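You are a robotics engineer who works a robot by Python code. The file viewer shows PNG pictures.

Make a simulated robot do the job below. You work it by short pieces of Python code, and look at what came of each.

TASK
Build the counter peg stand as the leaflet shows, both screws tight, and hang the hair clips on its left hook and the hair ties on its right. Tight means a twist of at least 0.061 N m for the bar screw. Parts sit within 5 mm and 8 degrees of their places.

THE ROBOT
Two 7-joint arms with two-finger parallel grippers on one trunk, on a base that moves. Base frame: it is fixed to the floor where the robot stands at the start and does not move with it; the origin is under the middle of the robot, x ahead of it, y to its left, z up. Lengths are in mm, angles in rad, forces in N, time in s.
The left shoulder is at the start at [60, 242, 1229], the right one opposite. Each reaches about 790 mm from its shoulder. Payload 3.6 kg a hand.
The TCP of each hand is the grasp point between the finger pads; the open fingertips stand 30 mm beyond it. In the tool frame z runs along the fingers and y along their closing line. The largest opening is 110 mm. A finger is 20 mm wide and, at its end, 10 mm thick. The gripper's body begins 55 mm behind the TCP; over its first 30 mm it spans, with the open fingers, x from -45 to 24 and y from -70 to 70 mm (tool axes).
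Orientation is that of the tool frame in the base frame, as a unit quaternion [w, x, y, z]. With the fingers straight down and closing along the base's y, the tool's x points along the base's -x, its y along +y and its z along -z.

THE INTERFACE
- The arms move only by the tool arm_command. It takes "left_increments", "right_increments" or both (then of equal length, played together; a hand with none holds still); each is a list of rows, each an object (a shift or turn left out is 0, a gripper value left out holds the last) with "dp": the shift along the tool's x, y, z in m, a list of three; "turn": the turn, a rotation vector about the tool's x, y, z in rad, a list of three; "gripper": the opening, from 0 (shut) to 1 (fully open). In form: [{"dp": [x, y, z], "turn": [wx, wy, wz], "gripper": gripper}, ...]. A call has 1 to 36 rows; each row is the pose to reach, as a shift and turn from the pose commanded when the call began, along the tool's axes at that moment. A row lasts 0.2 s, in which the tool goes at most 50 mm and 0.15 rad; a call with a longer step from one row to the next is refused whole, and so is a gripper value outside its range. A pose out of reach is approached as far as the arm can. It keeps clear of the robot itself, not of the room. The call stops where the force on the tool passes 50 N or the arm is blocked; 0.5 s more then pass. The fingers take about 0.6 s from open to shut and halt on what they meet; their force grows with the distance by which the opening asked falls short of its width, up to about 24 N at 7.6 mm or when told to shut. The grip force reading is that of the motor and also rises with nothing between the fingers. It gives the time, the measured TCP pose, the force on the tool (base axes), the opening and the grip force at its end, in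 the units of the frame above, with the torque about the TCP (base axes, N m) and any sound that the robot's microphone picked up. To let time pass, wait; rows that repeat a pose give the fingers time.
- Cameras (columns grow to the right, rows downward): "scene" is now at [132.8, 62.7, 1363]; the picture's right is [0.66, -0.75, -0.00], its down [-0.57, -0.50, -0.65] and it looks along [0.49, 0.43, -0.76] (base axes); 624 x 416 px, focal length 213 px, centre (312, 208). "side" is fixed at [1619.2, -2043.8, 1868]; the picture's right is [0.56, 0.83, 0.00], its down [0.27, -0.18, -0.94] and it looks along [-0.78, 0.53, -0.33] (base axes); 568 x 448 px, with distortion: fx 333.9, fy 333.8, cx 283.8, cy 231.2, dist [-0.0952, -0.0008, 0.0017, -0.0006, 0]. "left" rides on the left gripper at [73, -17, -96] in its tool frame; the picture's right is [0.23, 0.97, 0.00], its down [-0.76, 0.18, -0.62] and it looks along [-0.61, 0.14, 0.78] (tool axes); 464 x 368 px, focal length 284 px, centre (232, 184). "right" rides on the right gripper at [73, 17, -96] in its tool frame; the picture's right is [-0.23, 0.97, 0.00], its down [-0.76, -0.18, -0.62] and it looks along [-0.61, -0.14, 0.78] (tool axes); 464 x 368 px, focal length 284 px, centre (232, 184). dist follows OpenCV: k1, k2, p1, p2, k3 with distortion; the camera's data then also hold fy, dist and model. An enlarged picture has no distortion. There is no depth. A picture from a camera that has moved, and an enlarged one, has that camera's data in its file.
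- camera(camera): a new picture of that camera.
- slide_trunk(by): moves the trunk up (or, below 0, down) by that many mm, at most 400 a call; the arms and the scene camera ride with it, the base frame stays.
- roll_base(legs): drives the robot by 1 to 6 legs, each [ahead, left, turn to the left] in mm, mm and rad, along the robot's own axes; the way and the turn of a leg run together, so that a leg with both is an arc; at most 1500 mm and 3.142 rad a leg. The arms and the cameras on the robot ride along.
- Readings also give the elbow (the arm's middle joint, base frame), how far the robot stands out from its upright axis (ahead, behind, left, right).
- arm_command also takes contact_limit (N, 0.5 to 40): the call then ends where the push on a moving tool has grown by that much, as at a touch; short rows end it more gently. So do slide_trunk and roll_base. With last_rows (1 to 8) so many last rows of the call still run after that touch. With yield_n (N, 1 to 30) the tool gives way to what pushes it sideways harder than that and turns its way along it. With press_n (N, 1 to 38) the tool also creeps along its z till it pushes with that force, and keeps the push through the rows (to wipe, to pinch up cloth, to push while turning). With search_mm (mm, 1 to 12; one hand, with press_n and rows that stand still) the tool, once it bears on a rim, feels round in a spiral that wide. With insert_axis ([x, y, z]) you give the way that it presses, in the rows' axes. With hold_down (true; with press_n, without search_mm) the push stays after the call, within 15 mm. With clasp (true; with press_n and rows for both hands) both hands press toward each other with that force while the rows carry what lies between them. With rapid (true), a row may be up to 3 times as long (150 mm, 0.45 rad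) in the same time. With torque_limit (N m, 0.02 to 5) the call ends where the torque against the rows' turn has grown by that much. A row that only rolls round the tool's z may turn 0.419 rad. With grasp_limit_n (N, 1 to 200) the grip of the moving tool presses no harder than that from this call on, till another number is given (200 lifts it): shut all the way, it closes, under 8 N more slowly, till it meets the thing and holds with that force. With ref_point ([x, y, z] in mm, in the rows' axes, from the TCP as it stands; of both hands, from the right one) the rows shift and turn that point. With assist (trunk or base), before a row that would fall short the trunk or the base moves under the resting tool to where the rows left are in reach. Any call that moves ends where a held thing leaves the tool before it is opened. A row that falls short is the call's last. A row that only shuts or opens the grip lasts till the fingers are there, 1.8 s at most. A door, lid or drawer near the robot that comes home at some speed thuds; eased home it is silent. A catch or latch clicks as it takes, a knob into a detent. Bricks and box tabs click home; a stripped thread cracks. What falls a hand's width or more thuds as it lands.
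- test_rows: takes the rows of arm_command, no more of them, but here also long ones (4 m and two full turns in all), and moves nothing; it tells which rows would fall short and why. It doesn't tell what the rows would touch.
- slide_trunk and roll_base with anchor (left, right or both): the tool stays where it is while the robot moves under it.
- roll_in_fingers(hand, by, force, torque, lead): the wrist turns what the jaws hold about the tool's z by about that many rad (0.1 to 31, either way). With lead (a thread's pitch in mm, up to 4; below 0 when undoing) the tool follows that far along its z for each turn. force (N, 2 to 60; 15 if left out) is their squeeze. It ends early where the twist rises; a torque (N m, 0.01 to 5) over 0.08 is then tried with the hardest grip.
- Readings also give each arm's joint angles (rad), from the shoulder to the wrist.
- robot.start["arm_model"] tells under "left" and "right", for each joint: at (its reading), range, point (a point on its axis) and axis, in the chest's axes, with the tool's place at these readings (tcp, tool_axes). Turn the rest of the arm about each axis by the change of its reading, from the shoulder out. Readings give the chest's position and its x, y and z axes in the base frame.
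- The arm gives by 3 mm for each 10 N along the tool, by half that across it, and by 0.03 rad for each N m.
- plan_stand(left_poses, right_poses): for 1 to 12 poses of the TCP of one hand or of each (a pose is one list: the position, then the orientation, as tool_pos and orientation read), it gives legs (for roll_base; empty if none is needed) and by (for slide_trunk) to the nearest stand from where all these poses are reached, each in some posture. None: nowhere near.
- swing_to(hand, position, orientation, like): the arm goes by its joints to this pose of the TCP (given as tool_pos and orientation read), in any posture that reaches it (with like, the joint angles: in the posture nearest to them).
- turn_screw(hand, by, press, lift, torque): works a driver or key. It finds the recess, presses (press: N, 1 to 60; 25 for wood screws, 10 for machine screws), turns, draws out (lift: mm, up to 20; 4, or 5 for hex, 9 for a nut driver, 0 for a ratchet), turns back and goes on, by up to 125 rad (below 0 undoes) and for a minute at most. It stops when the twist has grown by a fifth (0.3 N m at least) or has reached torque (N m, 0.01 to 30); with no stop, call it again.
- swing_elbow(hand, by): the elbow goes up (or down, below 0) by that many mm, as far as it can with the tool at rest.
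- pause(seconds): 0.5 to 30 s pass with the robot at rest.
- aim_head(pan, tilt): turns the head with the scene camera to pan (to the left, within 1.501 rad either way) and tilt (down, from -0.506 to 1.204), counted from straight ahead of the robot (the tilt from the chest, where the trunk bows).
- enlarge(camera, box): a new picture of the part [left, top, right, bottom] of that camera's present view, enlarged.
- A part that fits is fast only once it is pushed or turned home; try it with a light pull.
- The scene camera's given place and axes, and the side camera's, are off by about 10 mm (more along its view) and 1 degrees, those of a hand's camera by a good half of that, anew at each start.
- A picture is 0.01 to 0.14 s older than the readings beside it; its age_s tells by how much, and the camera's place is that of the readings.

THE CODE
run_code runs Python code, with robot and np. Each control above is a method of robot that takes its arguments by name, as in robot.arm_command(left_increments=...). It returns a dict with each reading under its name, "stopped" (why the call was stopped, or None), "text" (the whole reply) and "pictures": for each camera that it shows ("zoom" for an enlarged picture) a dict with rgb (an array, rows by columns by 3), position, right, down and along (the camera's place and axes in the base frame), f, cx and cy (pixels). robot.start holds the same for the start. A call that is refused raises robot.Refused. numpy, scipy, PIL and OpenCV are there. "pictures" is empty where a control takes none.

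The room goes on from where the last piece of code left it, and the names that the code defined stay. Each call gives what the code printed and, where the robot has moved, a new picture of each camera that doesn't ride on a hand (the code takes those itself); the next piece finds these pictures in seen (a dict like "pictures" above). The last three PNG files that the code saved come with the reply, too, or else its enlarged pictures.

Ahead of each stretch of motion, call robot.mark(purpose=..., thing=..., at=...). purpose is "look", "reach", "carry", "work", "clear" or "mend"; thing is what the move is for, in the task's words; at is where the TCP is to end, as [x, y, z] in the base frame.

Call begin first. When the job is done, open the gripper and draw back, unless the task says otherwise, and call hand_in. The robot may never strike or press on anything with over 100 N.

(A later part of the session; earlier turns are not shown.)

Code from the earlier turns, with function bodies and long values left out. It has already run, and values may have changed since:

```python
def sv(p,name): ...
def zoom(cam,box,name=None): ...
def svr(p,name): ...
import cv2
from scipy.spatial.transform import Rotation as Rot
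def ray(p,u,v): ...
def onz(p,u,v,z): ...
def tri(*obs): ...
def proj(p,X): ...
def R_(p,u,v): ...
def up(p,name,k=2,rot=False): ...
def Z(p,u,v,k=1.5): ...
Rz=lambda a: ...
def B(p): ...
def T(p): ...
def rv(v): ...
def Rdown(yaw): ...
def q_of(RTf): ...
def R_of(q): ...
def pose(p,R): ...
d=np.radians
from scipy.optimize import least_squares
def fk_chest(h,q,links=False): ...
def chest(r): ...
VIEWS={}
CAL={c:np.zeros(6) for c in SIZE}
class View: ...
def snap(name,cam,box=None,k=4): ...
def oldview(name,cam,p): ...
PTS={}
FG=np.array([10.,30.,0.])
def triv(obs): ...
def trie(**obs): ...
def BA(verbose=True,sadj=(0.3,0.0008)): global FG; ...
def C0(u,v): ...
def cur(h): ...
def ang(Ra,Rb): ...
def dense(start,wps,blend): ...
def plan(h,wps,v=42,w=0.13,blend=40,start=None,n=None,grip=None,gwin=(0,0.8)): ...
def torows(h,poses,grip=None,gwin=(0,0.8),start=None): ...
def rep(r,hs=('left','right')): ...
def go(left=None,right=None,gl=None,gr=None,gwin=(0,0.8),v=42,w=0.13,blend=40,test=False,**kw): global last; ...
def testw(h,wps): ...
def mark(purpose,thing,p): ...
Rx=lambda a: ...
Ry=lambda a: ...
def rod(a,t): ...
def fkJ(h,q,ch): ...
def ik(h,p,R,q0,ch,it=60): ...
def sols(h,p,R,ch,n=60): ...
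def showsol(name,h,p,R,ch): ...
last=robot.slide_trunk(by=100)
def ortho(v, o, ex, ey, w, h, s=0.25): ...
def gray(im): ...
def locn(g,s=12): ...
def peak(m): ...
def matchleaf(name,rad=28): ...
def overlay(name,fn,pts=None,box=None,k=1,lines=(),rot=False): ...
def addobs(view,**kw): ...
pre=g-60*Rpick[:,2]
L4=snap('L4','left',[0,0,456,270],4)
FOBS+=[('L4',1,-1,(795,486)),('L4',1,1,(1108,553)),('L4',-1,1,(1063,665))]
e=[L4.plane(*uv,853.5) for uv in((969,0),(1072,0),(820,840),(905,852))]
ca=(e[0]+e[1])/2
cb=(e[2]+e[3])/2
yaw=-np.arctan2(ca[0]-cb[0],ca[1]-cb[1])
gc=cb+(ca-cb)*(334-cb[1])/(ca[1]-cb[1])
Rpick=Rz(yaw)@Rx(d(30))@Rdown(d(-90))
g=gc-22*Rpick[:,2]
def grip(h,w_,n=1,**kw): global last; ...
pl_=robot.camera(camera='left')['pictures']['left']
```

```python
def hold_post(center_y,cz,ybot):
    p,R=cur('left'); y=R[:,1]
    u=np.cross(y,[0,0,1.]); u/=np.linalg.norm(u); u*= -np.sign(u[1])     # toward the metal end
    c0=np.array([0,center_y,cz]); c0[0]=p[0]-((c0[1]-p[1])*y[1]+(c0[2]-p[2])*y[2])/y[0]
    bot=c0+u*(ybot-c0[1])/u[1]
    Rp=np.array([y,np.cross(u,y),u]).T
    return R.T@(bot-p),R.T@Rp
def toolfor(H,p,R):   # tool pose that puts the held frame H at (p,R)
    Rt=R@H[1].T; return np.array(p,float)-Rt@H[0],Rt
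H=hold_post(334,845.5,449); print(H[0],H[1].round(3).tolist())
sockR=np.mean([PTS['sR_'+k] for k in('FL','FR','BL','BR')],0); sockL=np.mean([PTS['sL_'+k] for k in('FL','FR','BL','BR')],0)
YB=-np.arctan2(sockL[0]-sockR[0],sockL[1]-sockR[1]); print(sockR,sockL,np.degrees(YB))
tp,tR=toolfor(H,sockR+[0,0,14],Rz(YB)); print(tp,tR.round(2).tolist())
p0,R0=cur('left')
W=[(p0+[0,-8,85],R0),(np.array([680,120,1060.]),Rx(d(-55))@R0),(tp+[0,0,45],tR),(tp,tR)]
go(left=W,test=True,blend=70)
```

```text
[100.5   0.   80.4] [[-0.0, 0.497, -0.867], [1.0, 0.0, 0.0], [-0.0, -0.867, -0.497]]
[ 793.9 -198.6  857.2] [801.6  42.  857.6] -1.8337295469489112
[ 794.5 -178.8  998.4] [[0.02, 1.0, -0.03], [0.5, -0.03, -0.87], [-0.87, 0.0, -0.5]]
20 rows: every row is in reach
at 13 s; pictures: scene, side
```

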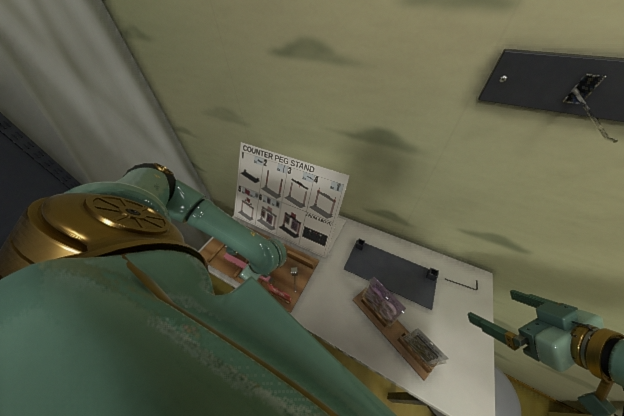

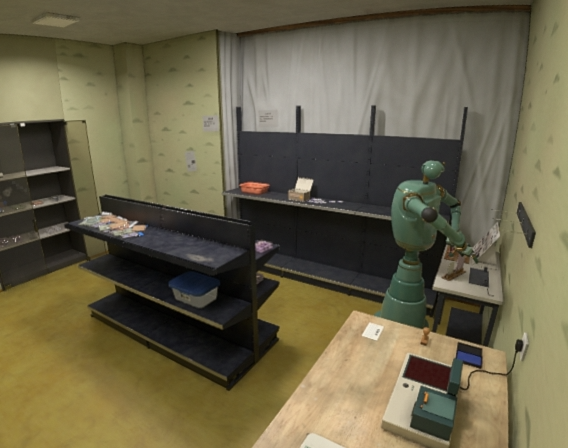

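```python
P_=np.array([p+R@H[0] for p,R in plan('left',W,blend=70)]); print(P_.round(0).tolist())
if P_[4:-4,2].min()>895:
    mark('carry','first post',tp)
    go(left=W,blend=70)
    R4=snap('R4','right',[100,0,330,270],4); S4=snap('S4','scene',[380,200,484,300],6)
    def boxl(p,R,lo,hi):
        C=[np.array(p)+R@np.array([x,y,z]) for x in(lo[0],hi[0]) for y in(lo[1],hi[1]) for z in(lo[2],hi[2])]
        return [(C[i],C[j]) for i in range(8) for j in range(i+1,8) if bin(i^j).count('1')==1]
    def held(H,h='left'):
        p,R=cur(h); return p+R@H[0],R@H[1]
    LN=boxl(*held(H),[-8,-8,0],[8,8,200])+boxl(sockR,Rz(YB),[-12,-12,0],[12,12,0])
    overlay('R4','a.png',lines=LN); overlay('S4','b.png',lines=LN,k=1.5)
```

```text
[[557.0, 448.0, 855.0], [557.0, 445.0, 885.0], [563.0, 432.0, 916.0], [579.0, 403.0, 927.0], [595.0, 372.0, 928.0], [611.0, 340.0, 928.0], [628.0, 305.0, 930.0], [644.0, 270.0, 932.0], [660.0, 231.0, 935.0], [678.0, 187.0, 938.0], [695.0, 139.0, 938.0], [709.0, 91.0, 934.0], [723.0, 45.0, 929.0], [737.0, -2.0, 925.0], [750.0, -49.0, 922.0], [764.0, -96.0, 919.0], [778.0, -143.0, 917.0], [791.0, -188.0, 907.0], [794.0, -199.0, 881.0], [794.0, -199.0, 871.0]]
t 17.1 stopped: None
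left [ 795.2 -178.4 1000. ] F [ 0.2  0.4 -1.8] M [0.04, -0.02, 0.03] w 15.4 gf 23.7 q [0.866, 0.241, -0.983, 1.068, 1.934, -0.932, -0.881] elb [ 603.5  193.4 1137.7]
  > left joints allow a turn about the tool's z of: [2.094, -4.363]
  err [0.7 0.4 1.6] [-0.18, 0.4, 0.38]
at 17 s; pictures: scene, side, a.png, b.png
```

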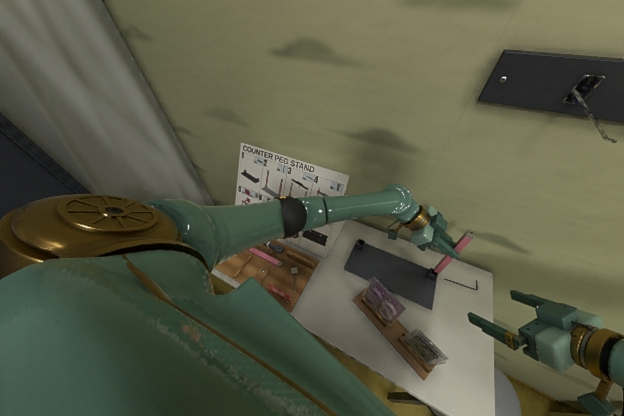

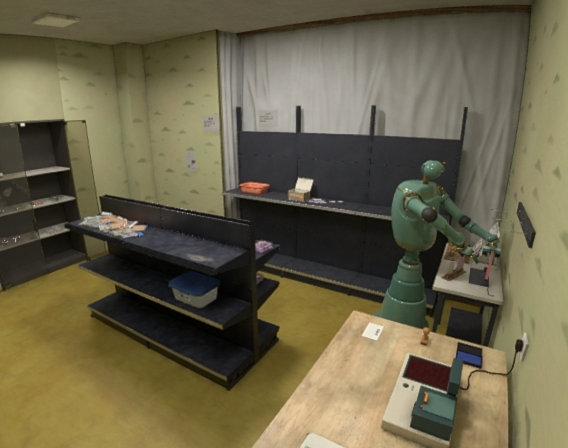

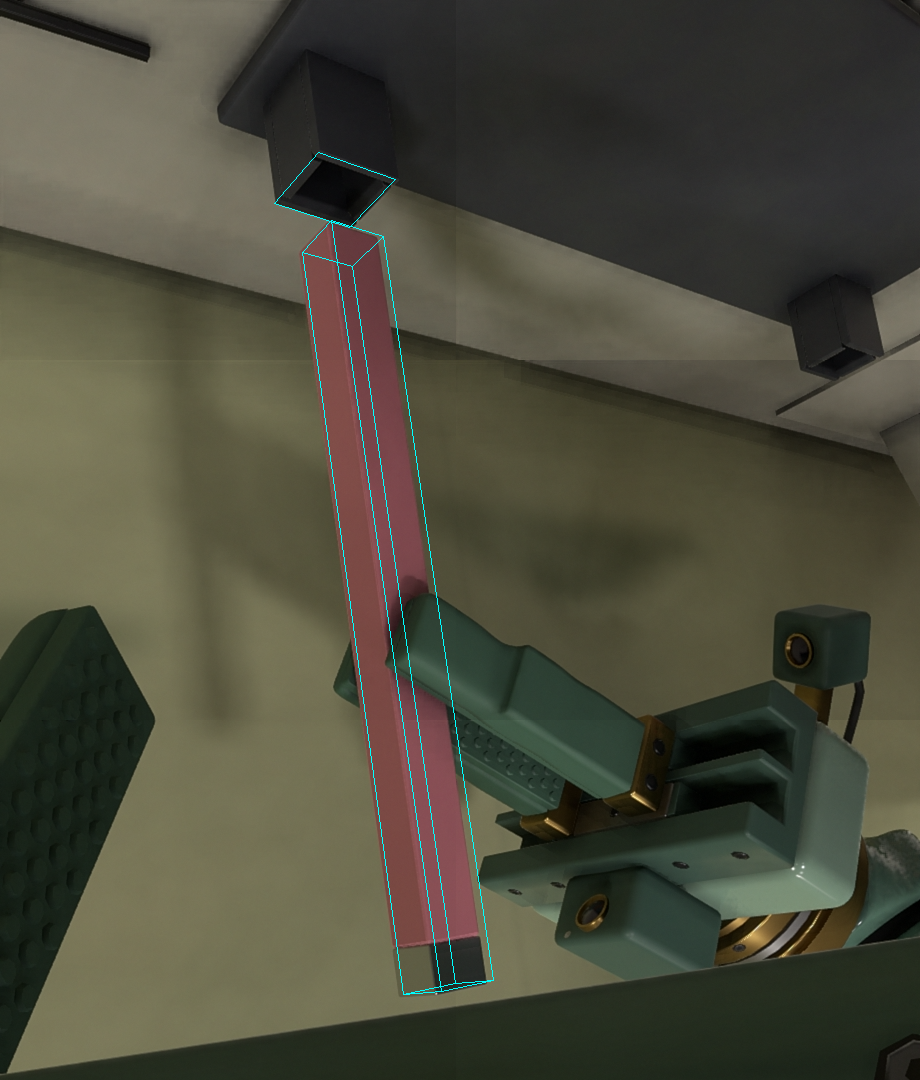

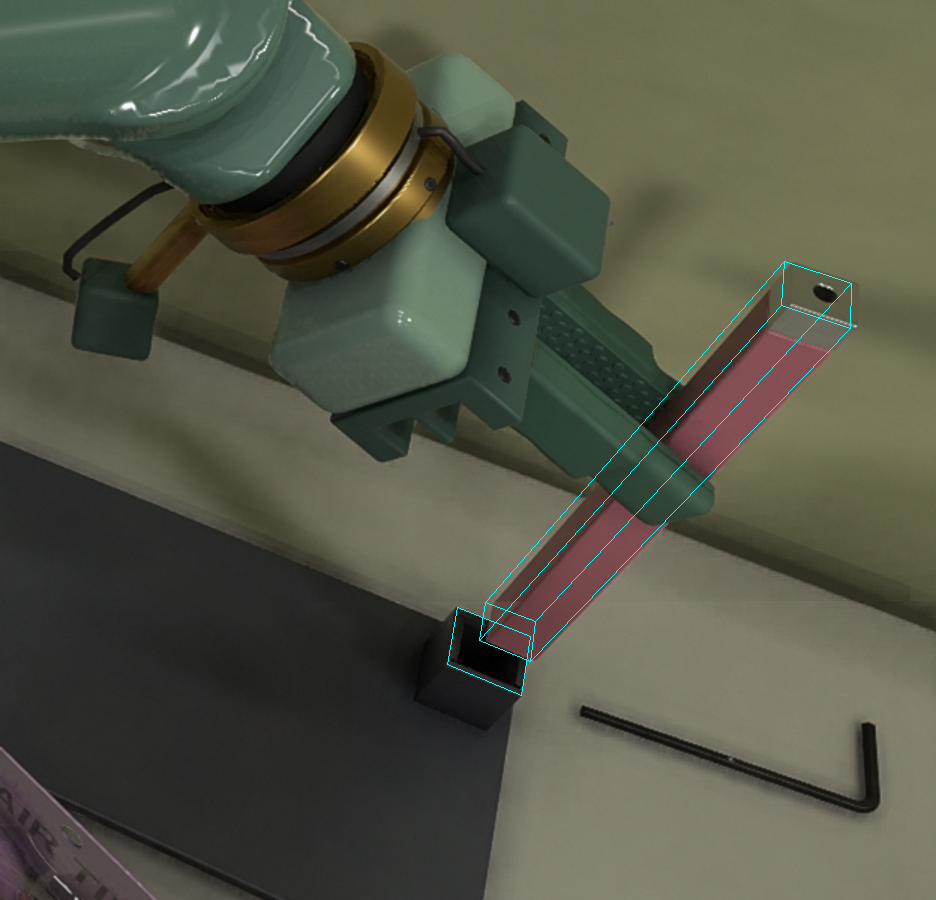

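```python
from scipy.ndimage import map_coordinates
def box_edges(p,R,lo,hi,campos):
    c=R.T@(campos-p); lo=np.array(lo,float);hi=np.array(hi,float); out=[]
    vis=lambda ax,s:(c[ax]>hi[ax]) if s else (c[ax]<lo[ax])
    for ax in range(3):
        a1,a2=[k for k in range(3) if k!=ax]
        for s1 in(0,1):
            for s2 in(0,1):
                A=lo.copy();A[a1]=(lo,hi)[s1][a1];A[a2]=(lo,hi)[s2][a2];Bq=A.copy();Bq[ax]=hi[ax]
                out.append((p+R@A,p+R@Bq,vis(a1,s1) or vis(a2,s2)))
    return out
def sm(v):
    if not hasattr(v,'sm'): v.sm=cv2.GaussianBlur(np.sqrt(v.img.astype(np.float32)),(0,0),1.0)
    return v.sm
def fit(model,x0,views,rads=(10,6,4,3),prior=None,thr=0.05,ret=False):
    # model(x,campos,view name) -> [(A,B,visible)]
    x=np.array(x0,float); xp=x.copy()
    for rad in rads:
        data=[]
        for n in views:
            v=VIEWS[n]; E=model(x,v.pose()[0],n); im=sm(v); I=[];Tt=[];N=[];Q=[]
            for i,(A,Bq,vis) in enumerate(E):
                if not vis: continue
                a_,b_=v.proj(A),v.proj(Bq); Lp=np.linalg.norm(b_-a_)
                if Lp<8: continue
                tg=(b_-a_)/Lp; nn=np.array([-tg[1],tg[0]]); m=int(min(40,max(3,Lp/8)))
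                for t in (np.arange(m)+0.75)/(m+0.5):
                    q=v.proj(A+(Bq-A)*t)
                    if not(rad+4<q[0]<im.shape[1]-rad-4 and rad+4<q[1]<im.shape[0]-rad-4): continue
                    s=np.arange(-rad-1,rad+1.01,0.5); xy=q+s[:,None,None]*nn+np.array([-2,0,2])[None,:,None]*tg
                    pr=np.stack([map_coordinates(im[...,k],[xy[...,1],xy[...,0]],order=1).mean(1) for k in range(3)],1)
                    gr=np.linalg.norm(pr[4:]-pr[:-4],axis=1)/2; ss=s[2:-2]; j=np.argmax(gr*np.exp(-0.5*(ss/rad)**2))
                    while 0<j<len(gr)-1 and max(gr[j-1],gr[j+1])>gr[j]: j+=1 if gr[j+1]>gr[j-1] else -1
                    if gr[j]<thr or j in(0,len(gr)-1): continue
                    o=ss[j]+0.25*(gr[j-1]-gr[j+1])/(gr[j-1]-2*gr[j]+gr[j+1]-1e-9)
                    I.append(i);Tt.append(t);N.append(nn);Q.append(q+nn*o)
            if I: data.append((n,v,np.array(I),np.array(Tt)[:,None],np.array(N),np.array(Q)))
        def res(x):
            r=[]
            for n,v,I,Tt,N,Q in data:
                E=model(x,v.pose()[0],n); A=np.array([e[0] for e in E])[I]; Bq=np.array([e[1] for e in E])[I]
                r.append(((v.proj(A+(Bq-A)*Tt)-Q)*N).sum(1))
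            if prior is not None: r.append(np.tanh((x-xp)/prior/3)*0+(x-xp)/np.array(prior))
            return np.concatenate(r)
        s=least_squares(res,x,loss='cauchy',f_scale=max(1.0,rad/4)); x=s.x
    r=res(x); print('fit',np.round(x,2).tolist(),'n',[len(d_[2]) for d_ in data],'med %.2f'%np.median(np.abs(r)),'inl %.2f'%(np.abs(r)<1.5).mean())
    return x
def mod(p,R,x): return np.array(p,float)+x[:3],rv(np.radians(x[3:6]))@R
def showfit(model,x,name,fn,box=None,k=1,pad=60):
    v=VIEWS[name]; E=[(A,Bq) for A,Bq,vis in model(np.array(x,float),v.pose()[0],name) if vis]
    if box is None:
        uv=v.proj(np.array(E).reshape(-1,3)); lo=np.maximum(uv.min(0)-pad,0); hi=np.minimum(uv.max(0)+pad,v.img.shape[1::-1]); box=[int(a_) for a_ in(*lo,*hi)]
        k=min(4,1100/max(box[2]-box[0],box[3]-box[1]))
    overlay(name,fn,lines=E,box=box,k=k)
pp,pR=held(H)
mpost=lambda x,c_,n:box_edges(*mod(pp,pR,x),[-8-x[6],-8-x[6],0],[8+x[6],8+x[6],200+x[7]],c_)
x=fit(mpost,np.zeros(8),['R4','S4'],prior=[5,5,5,3,3,3,1,3])
showfit(mpost,x,'R4','a.png'); showfit(mpost,x,'S4','b.png')
pb,Rb=mod(pp,pR,x); print(pb,Rb.round(3).tolist(),pb-sockR)
```

```text
fit [0.03, -1.5, 0.31, 0.0, 0.27, 0.03, -0.28, 0.1] n [138, 122] med 0.34 inl 0.91
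[ 793.9 -200.1  873.2] [[1.0, 0.025, 0.012], [-0.025, 1.0, 0.003], [-0.012, -0.003, 1.0]] [-0.  -1.5 16. ]
at 17 s; pictures: a.png, b.png
```

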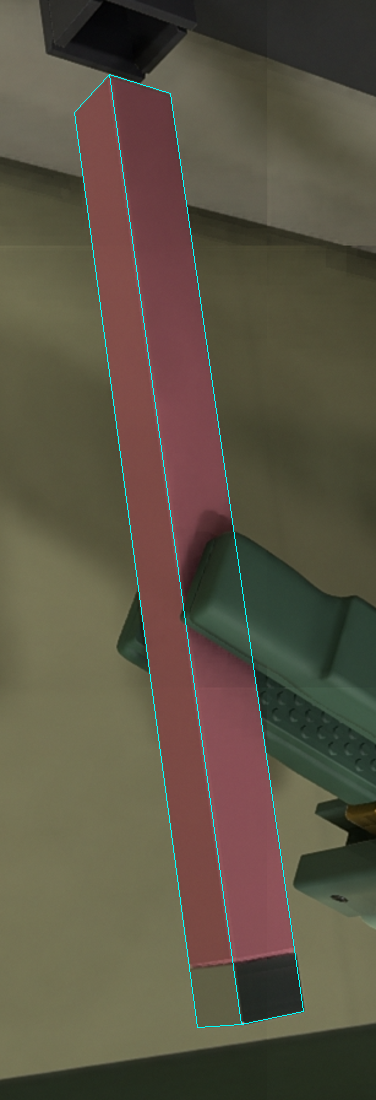

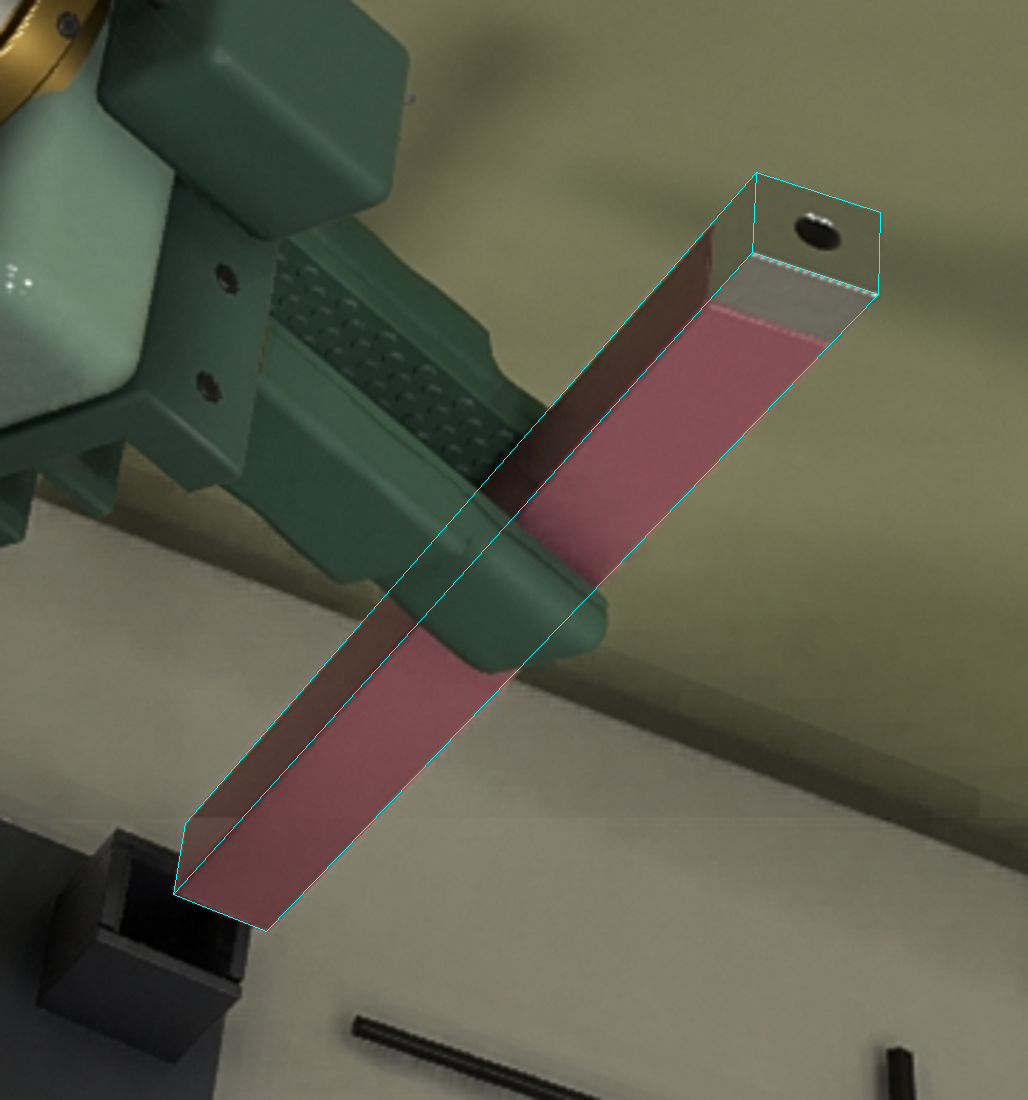

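```python
def msock(c0): return lambda x,c_,n:box_edges(np.array(c0)+[x[0],x[1],x[2]],Rz(YB),[-x[3],-x[3],-x[4]],[x[3],x[3],0],c_)
xs=fit(msock(sockR),[0,0,0,11.7,31],['R3','S4','R1','R2'],rads=(5,4,3),prior=[2,2,2,1,3],thr=0.02)
sR=sockR+xs[:3]
xs2=fit(msock(sockL),[0,0,0,11.7,31],['R3','S2','R1','R2'],rads=(5,4,3),prior=[2,2,2,1,3],thr=0.02)
sL=sockL+xs2[:3]; print(sR,sL)
def setheld(p,R,h='left'):
    tp,tR=cur(h); return tR.T@(p-tp),tR.T@R
H=setheld(pb,Rb)
def line(h,poses,**kw):
    global last
    last=robot.arm_command(**{h+'_increments':torows(h,poses)},**kw); rep(last,[h]); return last
if np.linalg.norm((sR-sockR)[:2])<1.2:
    poses=[toolfor(H,[sR[0],sR[1],z],Rz(YB)) for z in (868,863,858,853,848,843,838,833,830,827,825,823)]
    mark('carry','first post',poses[-1][0])
    line('left',poses,contact_limit=8)
    print(held(H)[0])
```

```text
fit [-0.62, -0.22, 0.38, 12.28, 29.67] n [85, 37, 69, 46] med 0.31 inl 0.89
fit [-0.25, 0.12, -0.23, 12.36, 29.85] n [50, 23, 95, 62] med 0.38 inl 0.96
[ 793.3 -198.8  857.6] [801.3  42.1 857.4]
t 20.2 stopped: stopped in row 12 (left hand): the force on the tool changed by as much as was asked; the commanded pose now lies on the row's line, as far along as the tool got
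left [ 794.2 -175.   952.7] F [ 0.  -0.1  2.5] M [0.1, -0.0, 0.02] w 15.4 gf 24.5 q [0.817, 0.159, -0.92, 0.885, 1.974, -0.949, -1.087] elb [ 589.4  174.1 1125.3]
  > left joints allow a turn about the tool's z of: [1.92, -4.538]
  > stopped in row 12 (left hand): the force on the tool changed by as much as was asked; the commanded pose now lies on the row's line, as far along as the tool got
[ 794.2 -196.6  825.9]
at 20 s; pictures: scene, side
```

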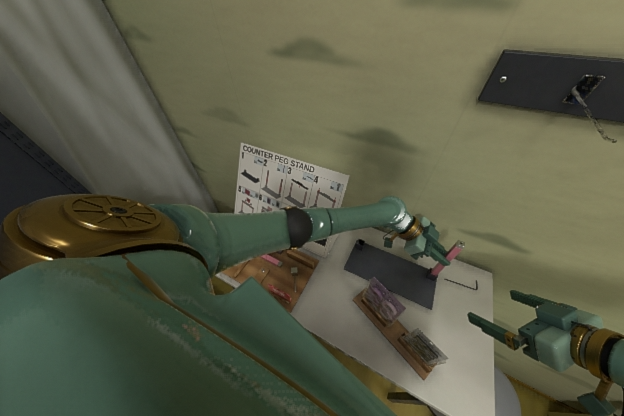

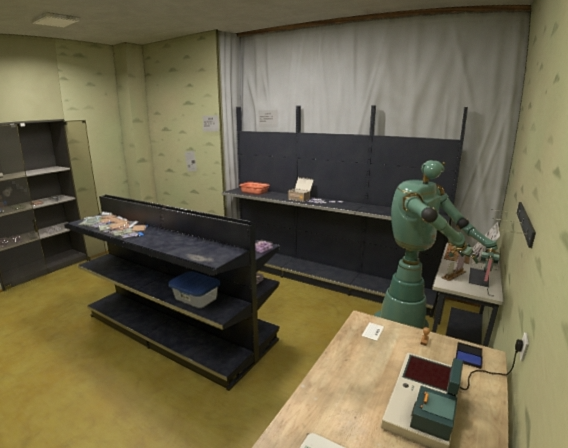

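```python
p0,R0=cur('left')
Rpick=Rz(d(-1.95))@Rx(d(30))@Rdown(d(-90)); gc=np.array([614.9,340,837.3]); g=gc-28*Rpick[:,2]; pre=g-60*Rpick[:,2]
back=p0-55*R0[:,2]
mark('clear','first post',back)
grip('left',30)
W=[(back,R0),(np.array([700,110,1060.]),Rx(d(45))@R0),(g-125*Rpick[:,2]+[0,10,0],Rpick),(pre,Rpick)]
mark('reach','second post',pre)
go(left=W,blend=60)
L5=snap('L5','left',[0,0,456,270],4); R5=snap('R5','right',[100,0,330,270],4)
overlay('L5','a.png',PTS); overlay('R5','b.png',lines=boxl([sR[0],sR[1],826],Rz(YB),[-7.8,-7.8,0],[7.8,7.8,200]))
```

```text
t 20.7 stopped: None
left [ 794.8 -176.6  951.8] F [-0.  -0.1 -0.7] M [0.01, -0.0, 0.02] w 30.3 gf 0.1 q [0.817, 0.161, -0.925, 0.892, 1.965, -0.942, -1.084] elb [ 589.4  174.1 1125.3]
  > left joints allow a turn about the tool's z of: [1.92, -4.538]
t 24.7 stopped: None
left [614.  296.4 916.2] F [-0.5  0.1  0.8] M [0.02, 0.02, 0.02] w 30.3 gf 0.0 q [0.852, 1.14, -1.63, 2.066, 1.4, -1.969, 0.426] elb [ 537.1  440.8 1228.5]
  > left joints allow a turn about the tool's z of: [3.316, -2.618]
  err [0.6 0.4 2.7] [-0.09, 0.19, -0.05]
at 25 s; pictures: scene, side, a.png, b.png
```

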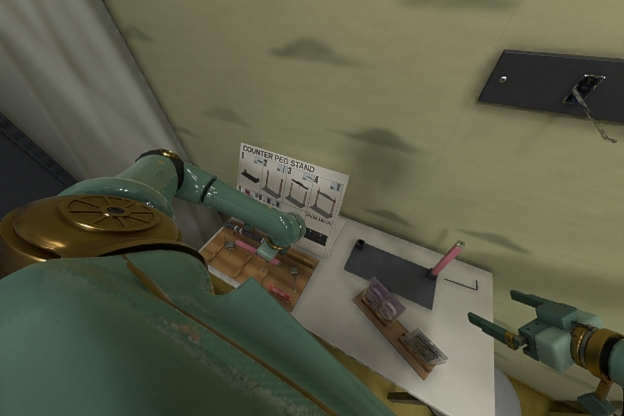

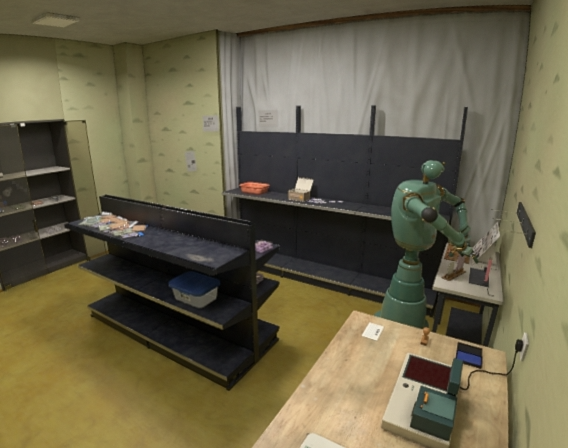

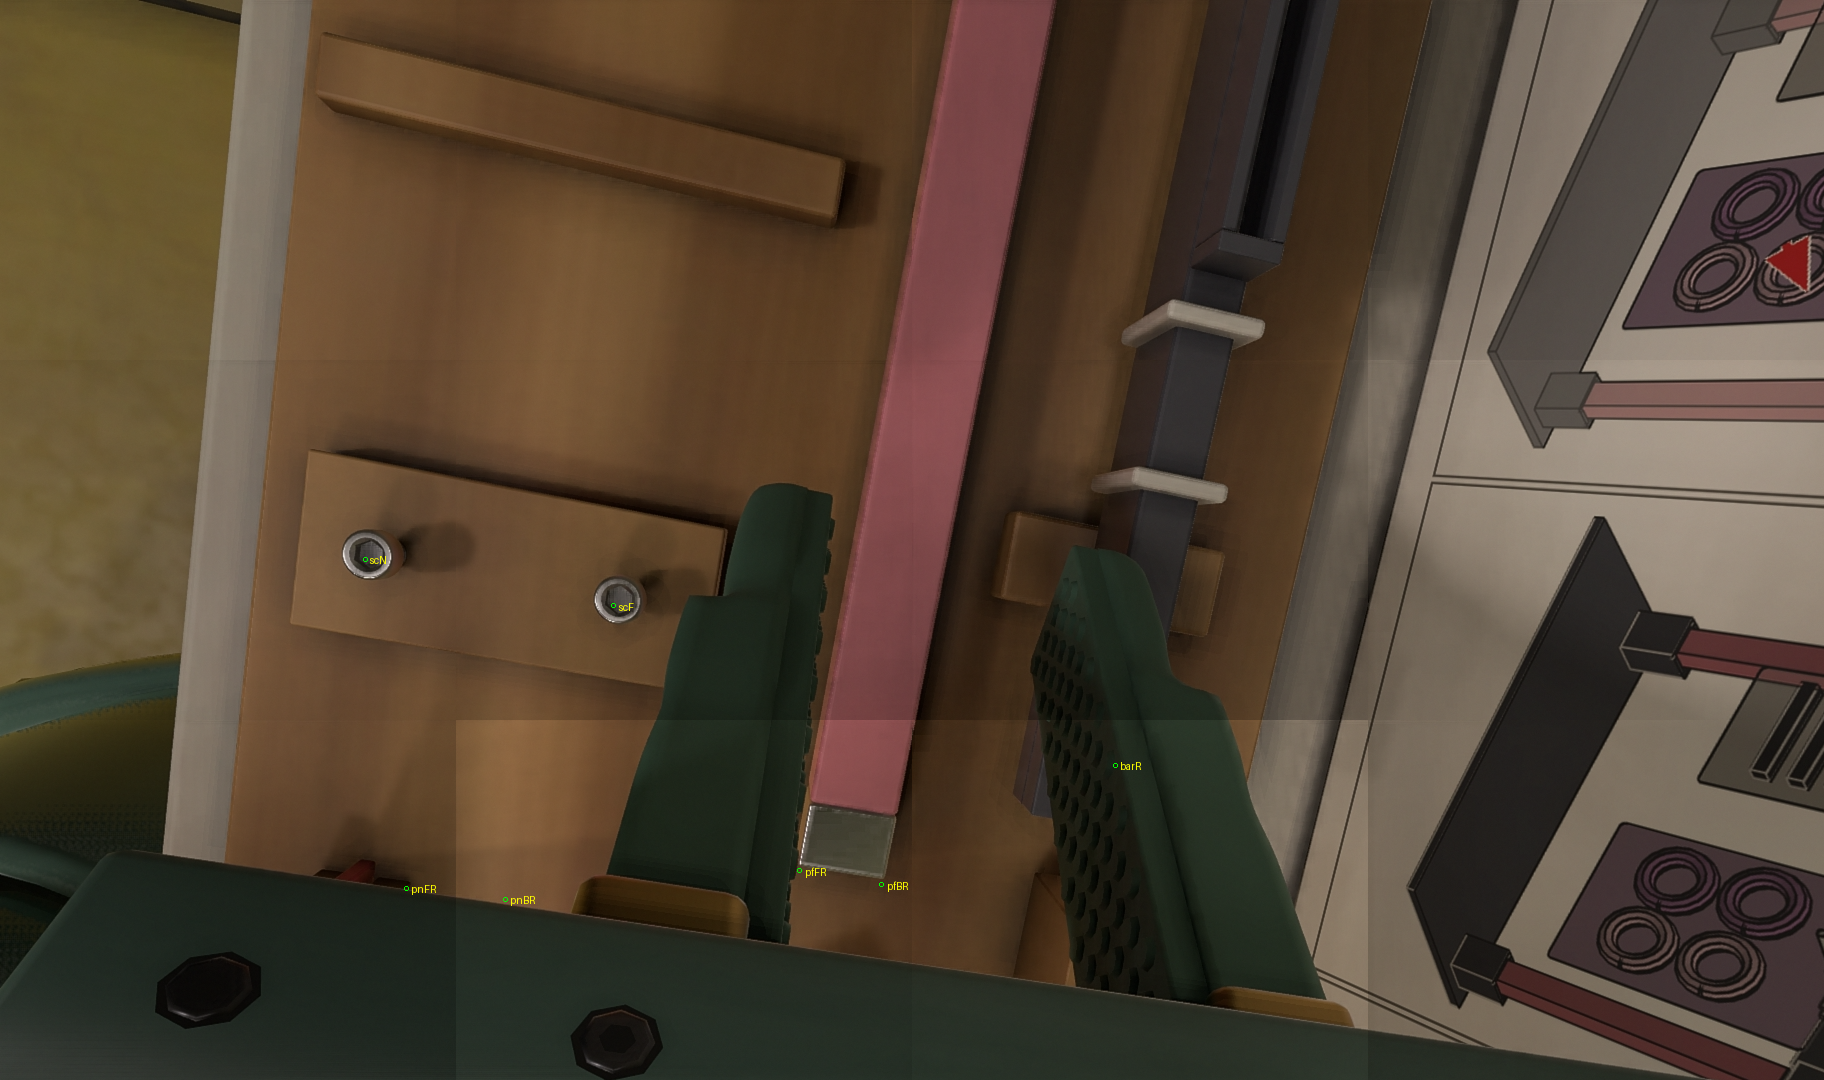

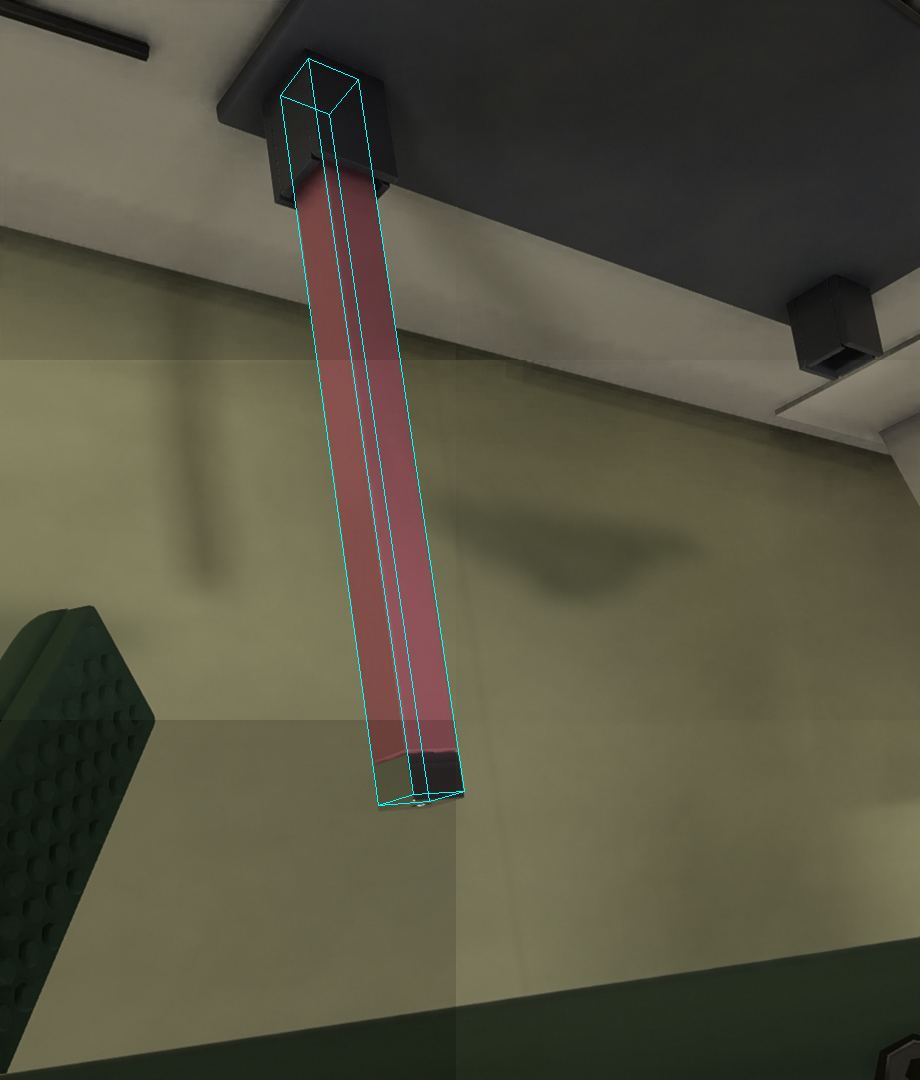

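```python
addobs('L5',scN=(367,554),scF=(618,599),pfFR=(799,864),pfBR=(884,877))
FOBS+=[('L5',1,-1,(832,494)),('L5',1,1,(1072,547)),('L5',-1,1,(1031,660))]
BA(False); print(CAL['left'],FG,L5.adj[:3],np.degrees(L5.adj[3:]).round(2).tolist())
mfar=lambda x,c_,n:box_edges(*mod([615.4,356,837.3],Rz(d(-1.95)),x),[-7.8,-100,-7.8],[7.8,100,7.8],c_)
x=fit(mfar,np.zeros(6),['L3','L4','L5','S1'],rads=(6,4,3),prior=[3,3,3,1,1,2]); pf,Rf=mod([615.4,356,837.3],Rz(d(-1.95)),x)
print('collar',trie(L5=(1173,303),L4=(1550,369)),trie(L5=(1263,320),L4=(1632,387)),trie(L5=(1138,470),L4=(1507,525)),trie(L5=(1226,487),L4=(1590,541)),trie(L5=(1123,338),L4=(1459,395)))
print('slot',trie(L5=(1222,229),L4=(1617,303)),trie(L5=(1284,242),L4=(1670,316)))
print('end',[L4.plane(*uv,863.5) for uv in((1425,718),(1543,741),(1510,869),(1390,848))],trie(L4=(1346,828),L5=(1014,795)))
print({k:PTS[k] for k in('scN','scF','barR','barL')})
```

```text
[ -3.2   1.2 -10.   -0.    0.    0. ] [ 9.6 28.7  1.1] [-0.1  0.5 -0.1] [-0.03, -0.01, -0.01]
fit [0.07, 0.74, 0.49, 0.21, -0.74, 0.01] n [124, 89, 101, 122] med 0.35 inl 0.89
collar (array([646.8, 358.3, 867.4]), [0.1, 0.1]) (array([660.8, 358. , 868.9]), [0.0, 0.0]) (array([646.5, 333.1, 866.2]), [0.0, 0.0]) (array([660.2, 332.7, 868.7]), [0.1, 0.1]) (array([646.3, 357.2, 843.2]), [0.1, 0.1])
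slot (array([649.3, 367.4, 876.3]), [0.2, 0.2]) (array([659. , 367.5, 875.8]), [0.1, 0.1])
end [array([641.6, 299. , 863.5]), array([664.5, 298.3, 863.5]), array([664.2, 274.8, 863.5]), array([640.6, 275.6, 863.5])] (array([640.1, 275.6, 848.8]), [0.1, 0.1])
{'scN': array([527.9, 300.6, 847.8]), 'scF': array([567.8, 299.5, 848.1]), 'barR': array([652.7, 286.9, 863.5]), 'barL': array([659.9, 527.4, 862.8])}
at 25 s; pictures: none, as the robot has not moved
```

```python
gc=np.array([614.5,340,837.8]); g=gc-27.5*Rpick[:,2]
mark('reach','second post',g)
go(left=[(g,Rpick)],v=22)
if last['stopped'] is None and np.linalg.norm(last['left_wrist_force'])<4:
    grip('left',0)
pl_=robot.camera(camera='left')['pictures']['left']; up(pl_,'a.png',2)
H=hold_post(340,837.8,456.6); print(H[0])
tp,tR=toolfor(H,sL+[0,0,14],Rz(YB+d(90))); print(tp,tR.round(2).tolist())
p0,R0=cur('left')
Rm=R0@rv(Rot.from_matrix(R0.T@tR).as_rotvec()*0.55)
W=[(p0+[0,-12,95],R0),(np.array([670,150,1050.]),Rm),(tp+[-5,0,45],tR),(tp,tR)]
def test(h,W,**kw):
    ps=plan(h,W,**kw); print(len(ps),robot.test_rows(**{h+'_increments':torows(h,ps)})['text']); return ps
ps=test('left',W,blend=70)
for p,R in ps: print(p.round(0),'foot',(p+R@H[0]).round(0),'top',(p+R@(H[0]+200*H[1][:,2])).round(0),'cam',(p+R@[73,-17,-96]).round(0))
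```

```text
t 26.0 stopped: None
left [614.5 326.5 860.7] F [-0.4  0.   0.5] M [0.01, -0.0, 0.02] w 30.3 gf 0.2 q [0.75, 1.114, -1.644, 1.887, 1.21, -1.737, 0.276] elb [ 529.7  440.5 1209.3]
  > left joints allow a turn about the tool's z of: [3.316, -2.793]
  err [ 0.4  0.3 -0.9] [-0.02, 0.13, -0.23]
t 27.0 stopped: None
left [614.2 326.1 860.6] F [-0.   1.3 -0.7] M [-0.06, -0.04, -0.01] w 15.4 gf 24.3 q [0.749, 1.114, -1.644, 1.89, 1.204, -1.74, 0.284] elb [ 526.6  436.7 1210.1]
  > left joints allow a turn about the tool's z of: [3.316, -2.793]
[101.8   0.   84.9]
[ 778.6   42.9 1001.9] [[-0.5, 0.03, 0.87], [0.02, 1.0, -0.03], [-0.87, -0.0, -0.5]]
21 every row is in reach
[614. 325. 871.] foot [619. 455. 848.] top [612. 255. 848.] cam [598. 341. 990.]
[614. 321. 901.] foot [619. 452. 878.] top [612. 252. 878.] cam [ 598.  337. 1020.]
[616. 310. 940.] foot [618. 440. 913.] top [616. 240. 919.] cam [ 596.  329. 1058.]
[622. 291. 965.] foot [617. 418. 929.] top [629. 219. 949.] cam [ 593.  316. 1080.]
[628. 272. 979.] foot [617. 396. 934.] top [641. 201. 970.] cam [ 589.  304. 1090.]
[635. 254. 990.] foot [618. 373. 934.] top [652. 183. 987.] cam [ 585.  291. 1095.]
[ 641.  236. 1000.] foot [620. 349. 934.] top [ 664.  167. 1004.] cam [ 581.  276. 1099.]
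[ 647.  219. 1011.] foot [623. 325. 935.] top [ 674.  152. 1021.] cam [ 577.  261. 1101.]
[ 653.  201. 1021.] foot [627. 299. 936.] top [ 684.  137. 1038.] cam [ 574.  244. 1103.]
[ 660.  183. 1030.] foot [633. 273. 936.] top [ 694.  123. 1055.] cam [ 572.  226. 1104.]
[ 668.  166. 1038.] foot [642. 246. 936.] top [ 704.  111. 1069.] cam [ 573.  208. 1101.]
[ 677.  150. 1043.] foot [654. 220. 934.] top [ 715.  100. 1081.] cam [ 575.  189. 1097.]
[ 688.  134. 1047.] foot [668. 195. 931.] top [ 726.   90. 1091.] cam [ 580.  169. 1091.]
[ 700.  119. 1049.] foot [684. 170. 927.] top [ 738.   81. 1098.] cam [ 587.  149. 1082.]
[ 714.  105. 1049.] foot [703. 145. 923.] top [ 751.   74. 1104.] cam [ 597.  129. 1072.]
[ 728.   91. 1048.] foot [723. 120. 919.] top [ 763.   66. 1108.] cam [ 608.  107. 1062.]
[ 741.   76. 1048.] foot [744.  96. 917.] top [ 774.   59. 1111.] cam [ 620.   85. 1052.]
[ 755.   62. 1045.] foot [766.  73. 914.] top [ 784.   52. 1112.] cam [ 634.   62. 1041.]
[ 770.   48. 1037.] foot [790.  50. 906.] top [ 794.   45. 1106.] cam [ 649.   38. 1025.]
[ 777.   43. 1012.] foot [800.  42. 881.] top [ 800.   42. 1081.] cam [657.  30. 997.]
[ 779.   43. 1002.] foot [801.  42. 871.] top [ 801.   42. 1071.] cam [658.  30. 987.]
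at 27 s; pictures: scene, side, a.png
```

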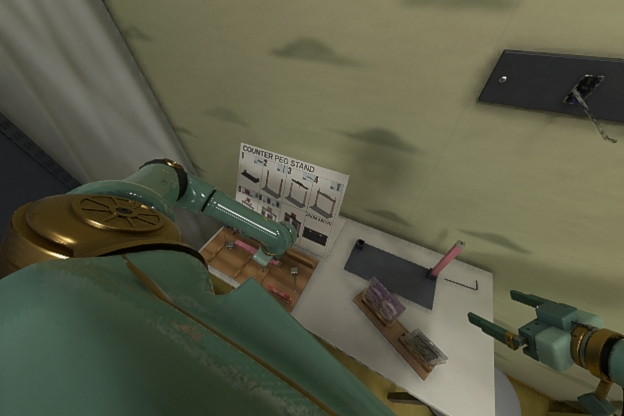

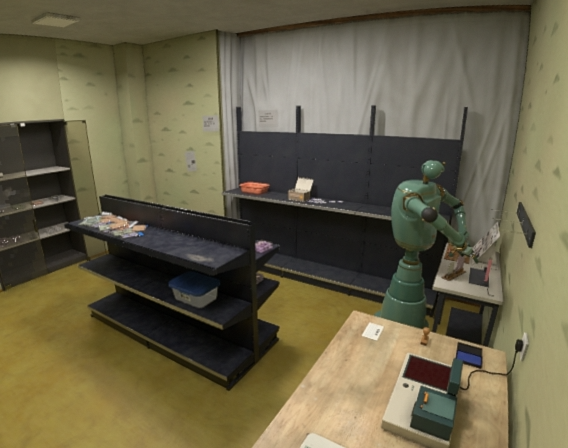

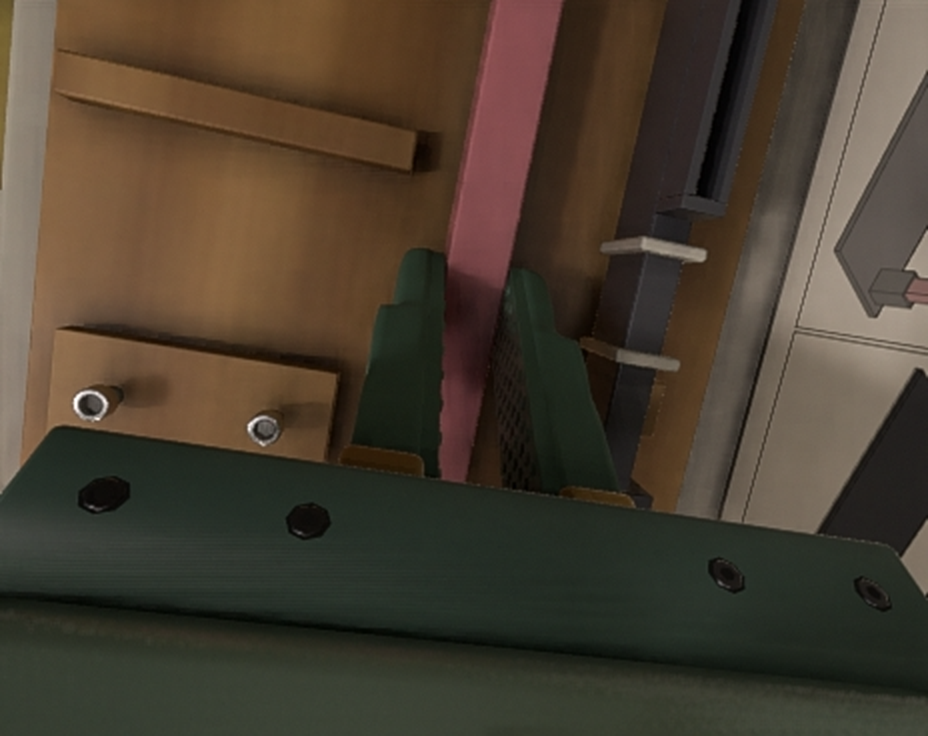

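```python
mark('carry','second post',tp)
go(left=W,blend=70)
R6=snap('R6','right',[228,0,456,270],4); S6=snap('S6','scene',[320,180,424,300],6)
pp,pR=held(H)
mpost=lambda x,c_,n:box_edges(*mod(pp,pR,x),[-7.75,-7.75,0],[7.75,7.75,200],c_)
x=fit(mpost,np.zeros(6),['R6','S6'],prior=[3,3,3,2,2,2])
LN=boxl(*mod(pp,pR,x),[-7.75,-7.75,0],[7.75,7.75,200])+boxl(sL,Rz(YB),[-12.3,-12.3,0],[12.3,12.3,0])
overlay('R6','a.png',lines=LN); overlay('S6','b.png',lines=LN,k=1.5)
pb,Rb=mod(pp,pR,x); print(pb,Rb.round(3).tolist(),pb-sL)
```

```text
t 31.7 stopped: None
left [ 778.3   43.5 1002.7] F [ 0.3 -0.  -1.9] M [-0.01, 0.05, -0.02] w 15.4 gf 23.6 q [0.787, 0.686, -1.414, 1.97, 0.319, -1.742, 2.157] elb [ 577.2  329.8 1148.3]
  > left joints allow a turn about the tool's z of: [5.934, -2.094]
  err [-0.2  0.6  0.8] [0.1, 0.15, -0.24]
fit [2.49, -2.16, 1.02, -0.24, -0.06, -0.95] n [126, 74] med 0.21 inl 0.93
[803.3  40.7 873.1] [[0.053, -0.999, 0.002], [0.999, 0.053, 0.002], [-0.002, 0.001, 1.0]] [ 1.9 -1.4 15.7]
at 32 s; pictures: scene, side, a.png, b.png
```

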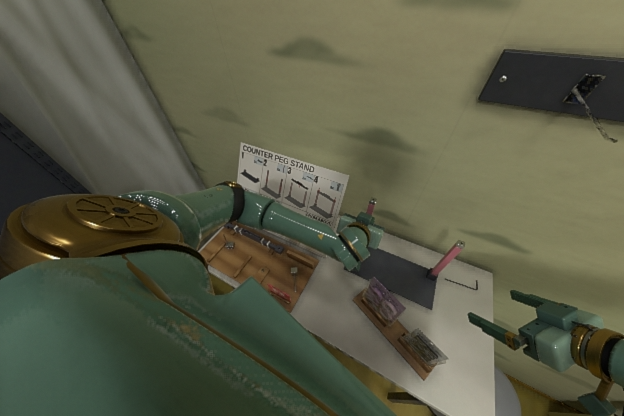

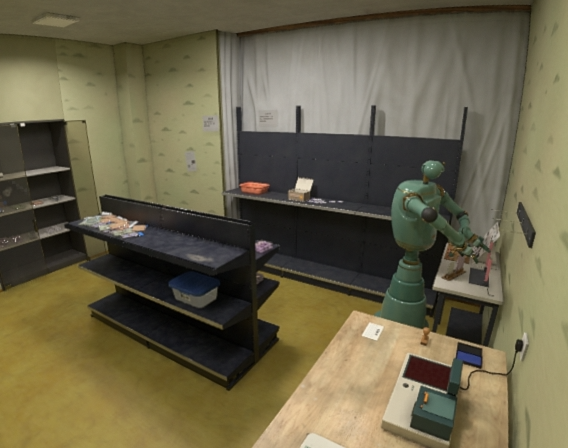

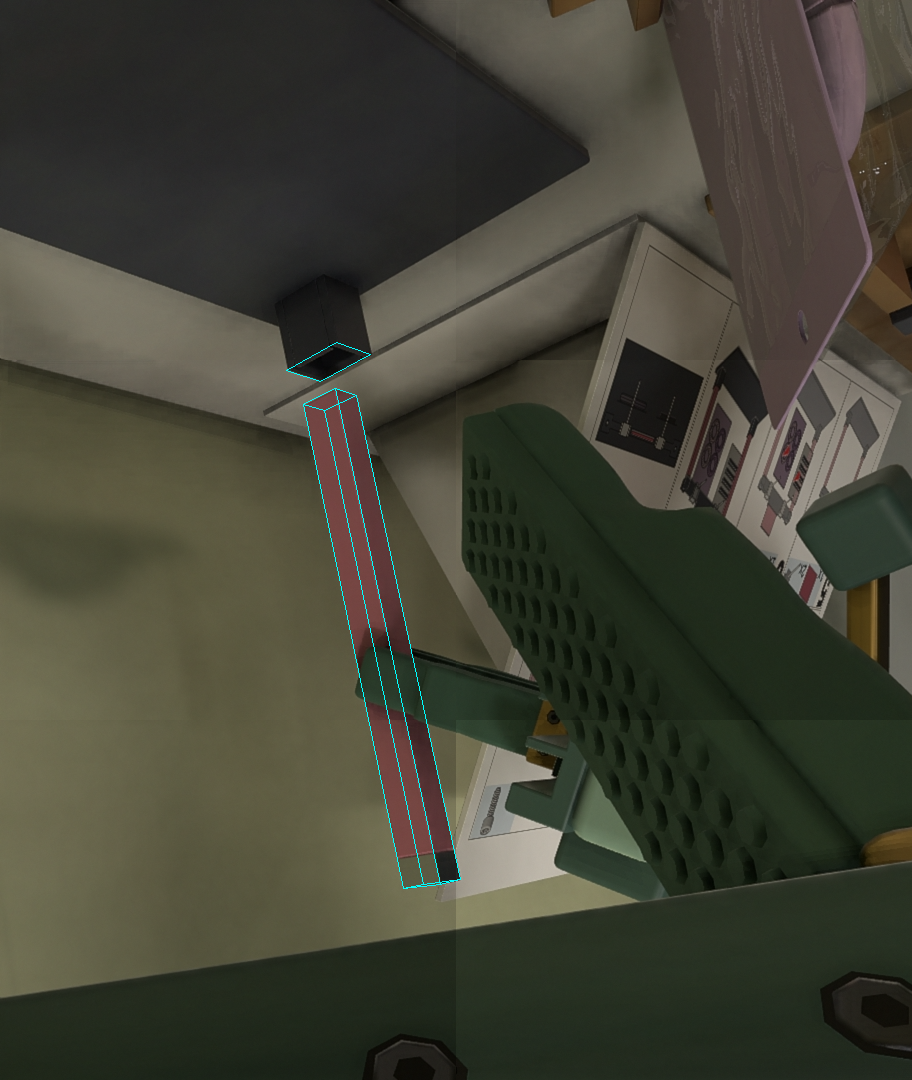

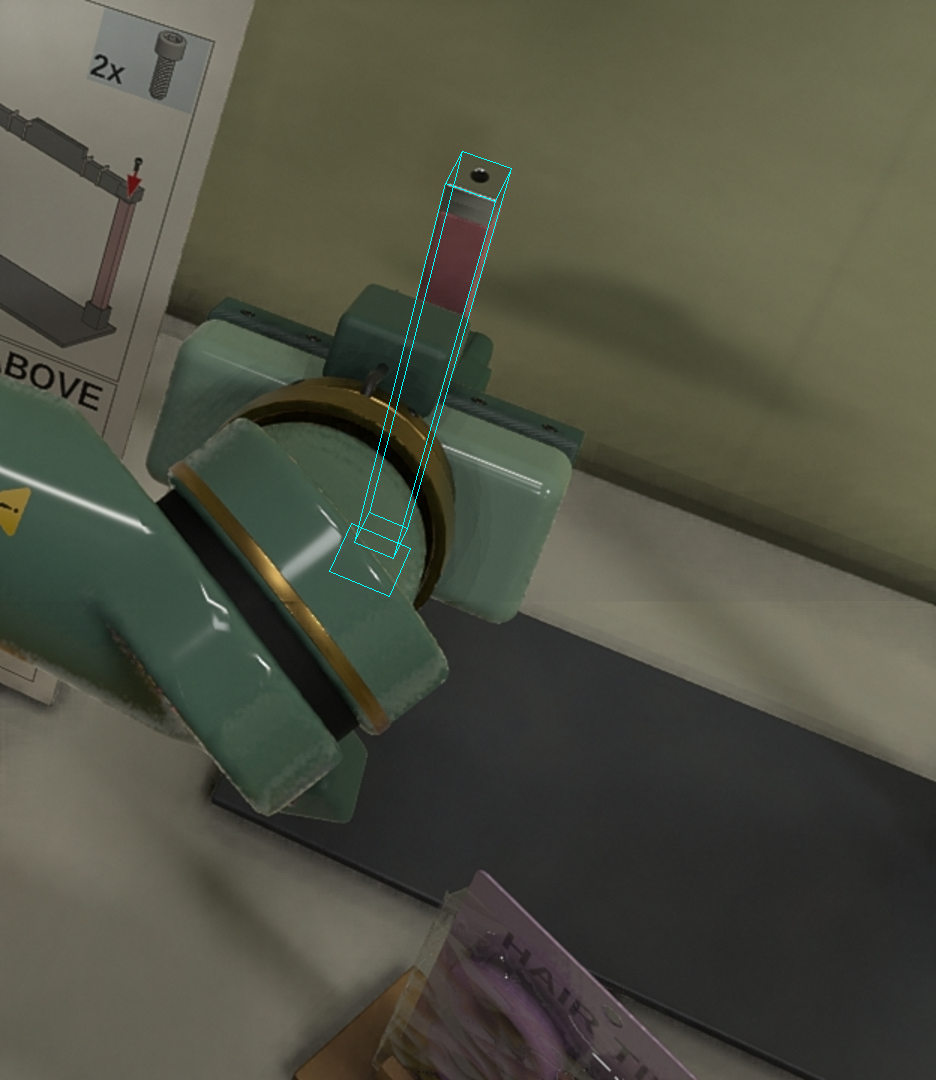

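```python
H=setheld(pb+[0.2,0.4,0],Rb)
poses=[toolfor(H,[sL[0],sL[1],z],Rz(YB+d(90))) for z in (868,863,858,853,848,843,838,833,830,827,825,823)]
mark('carry','second post',poses[-1][0])
line('left',poses,contact_limit=8)
print(held(H)[0])
```

```text
t 34.7 stopped: stopped in row 12 (left hand): the force on the tool changed by as much as was asked; the commanded pose now lies on the row's line, as far along as the tool got
left [776.6  41.8 956.9] F [-0.4  0.3  1.8] M [-0.04, 0.03, -0.02] w 15.4 gf 23.7 q [0.742, 0.635, -1.466, 1.833, 0.208, -1.674, 2.222] elb [ 570.7  317.8 1134.8]
  > left joints allow a turn about the tool's z of: [6.109, -2.094]
  > stopped in row 12 (left hand): the force on the tool changed by as much as was asked; the commanded pose now lies on the row's line, as far along as the tool got
[802.8  40.3 827.5]
at 35 s; pictures: scene, side
```

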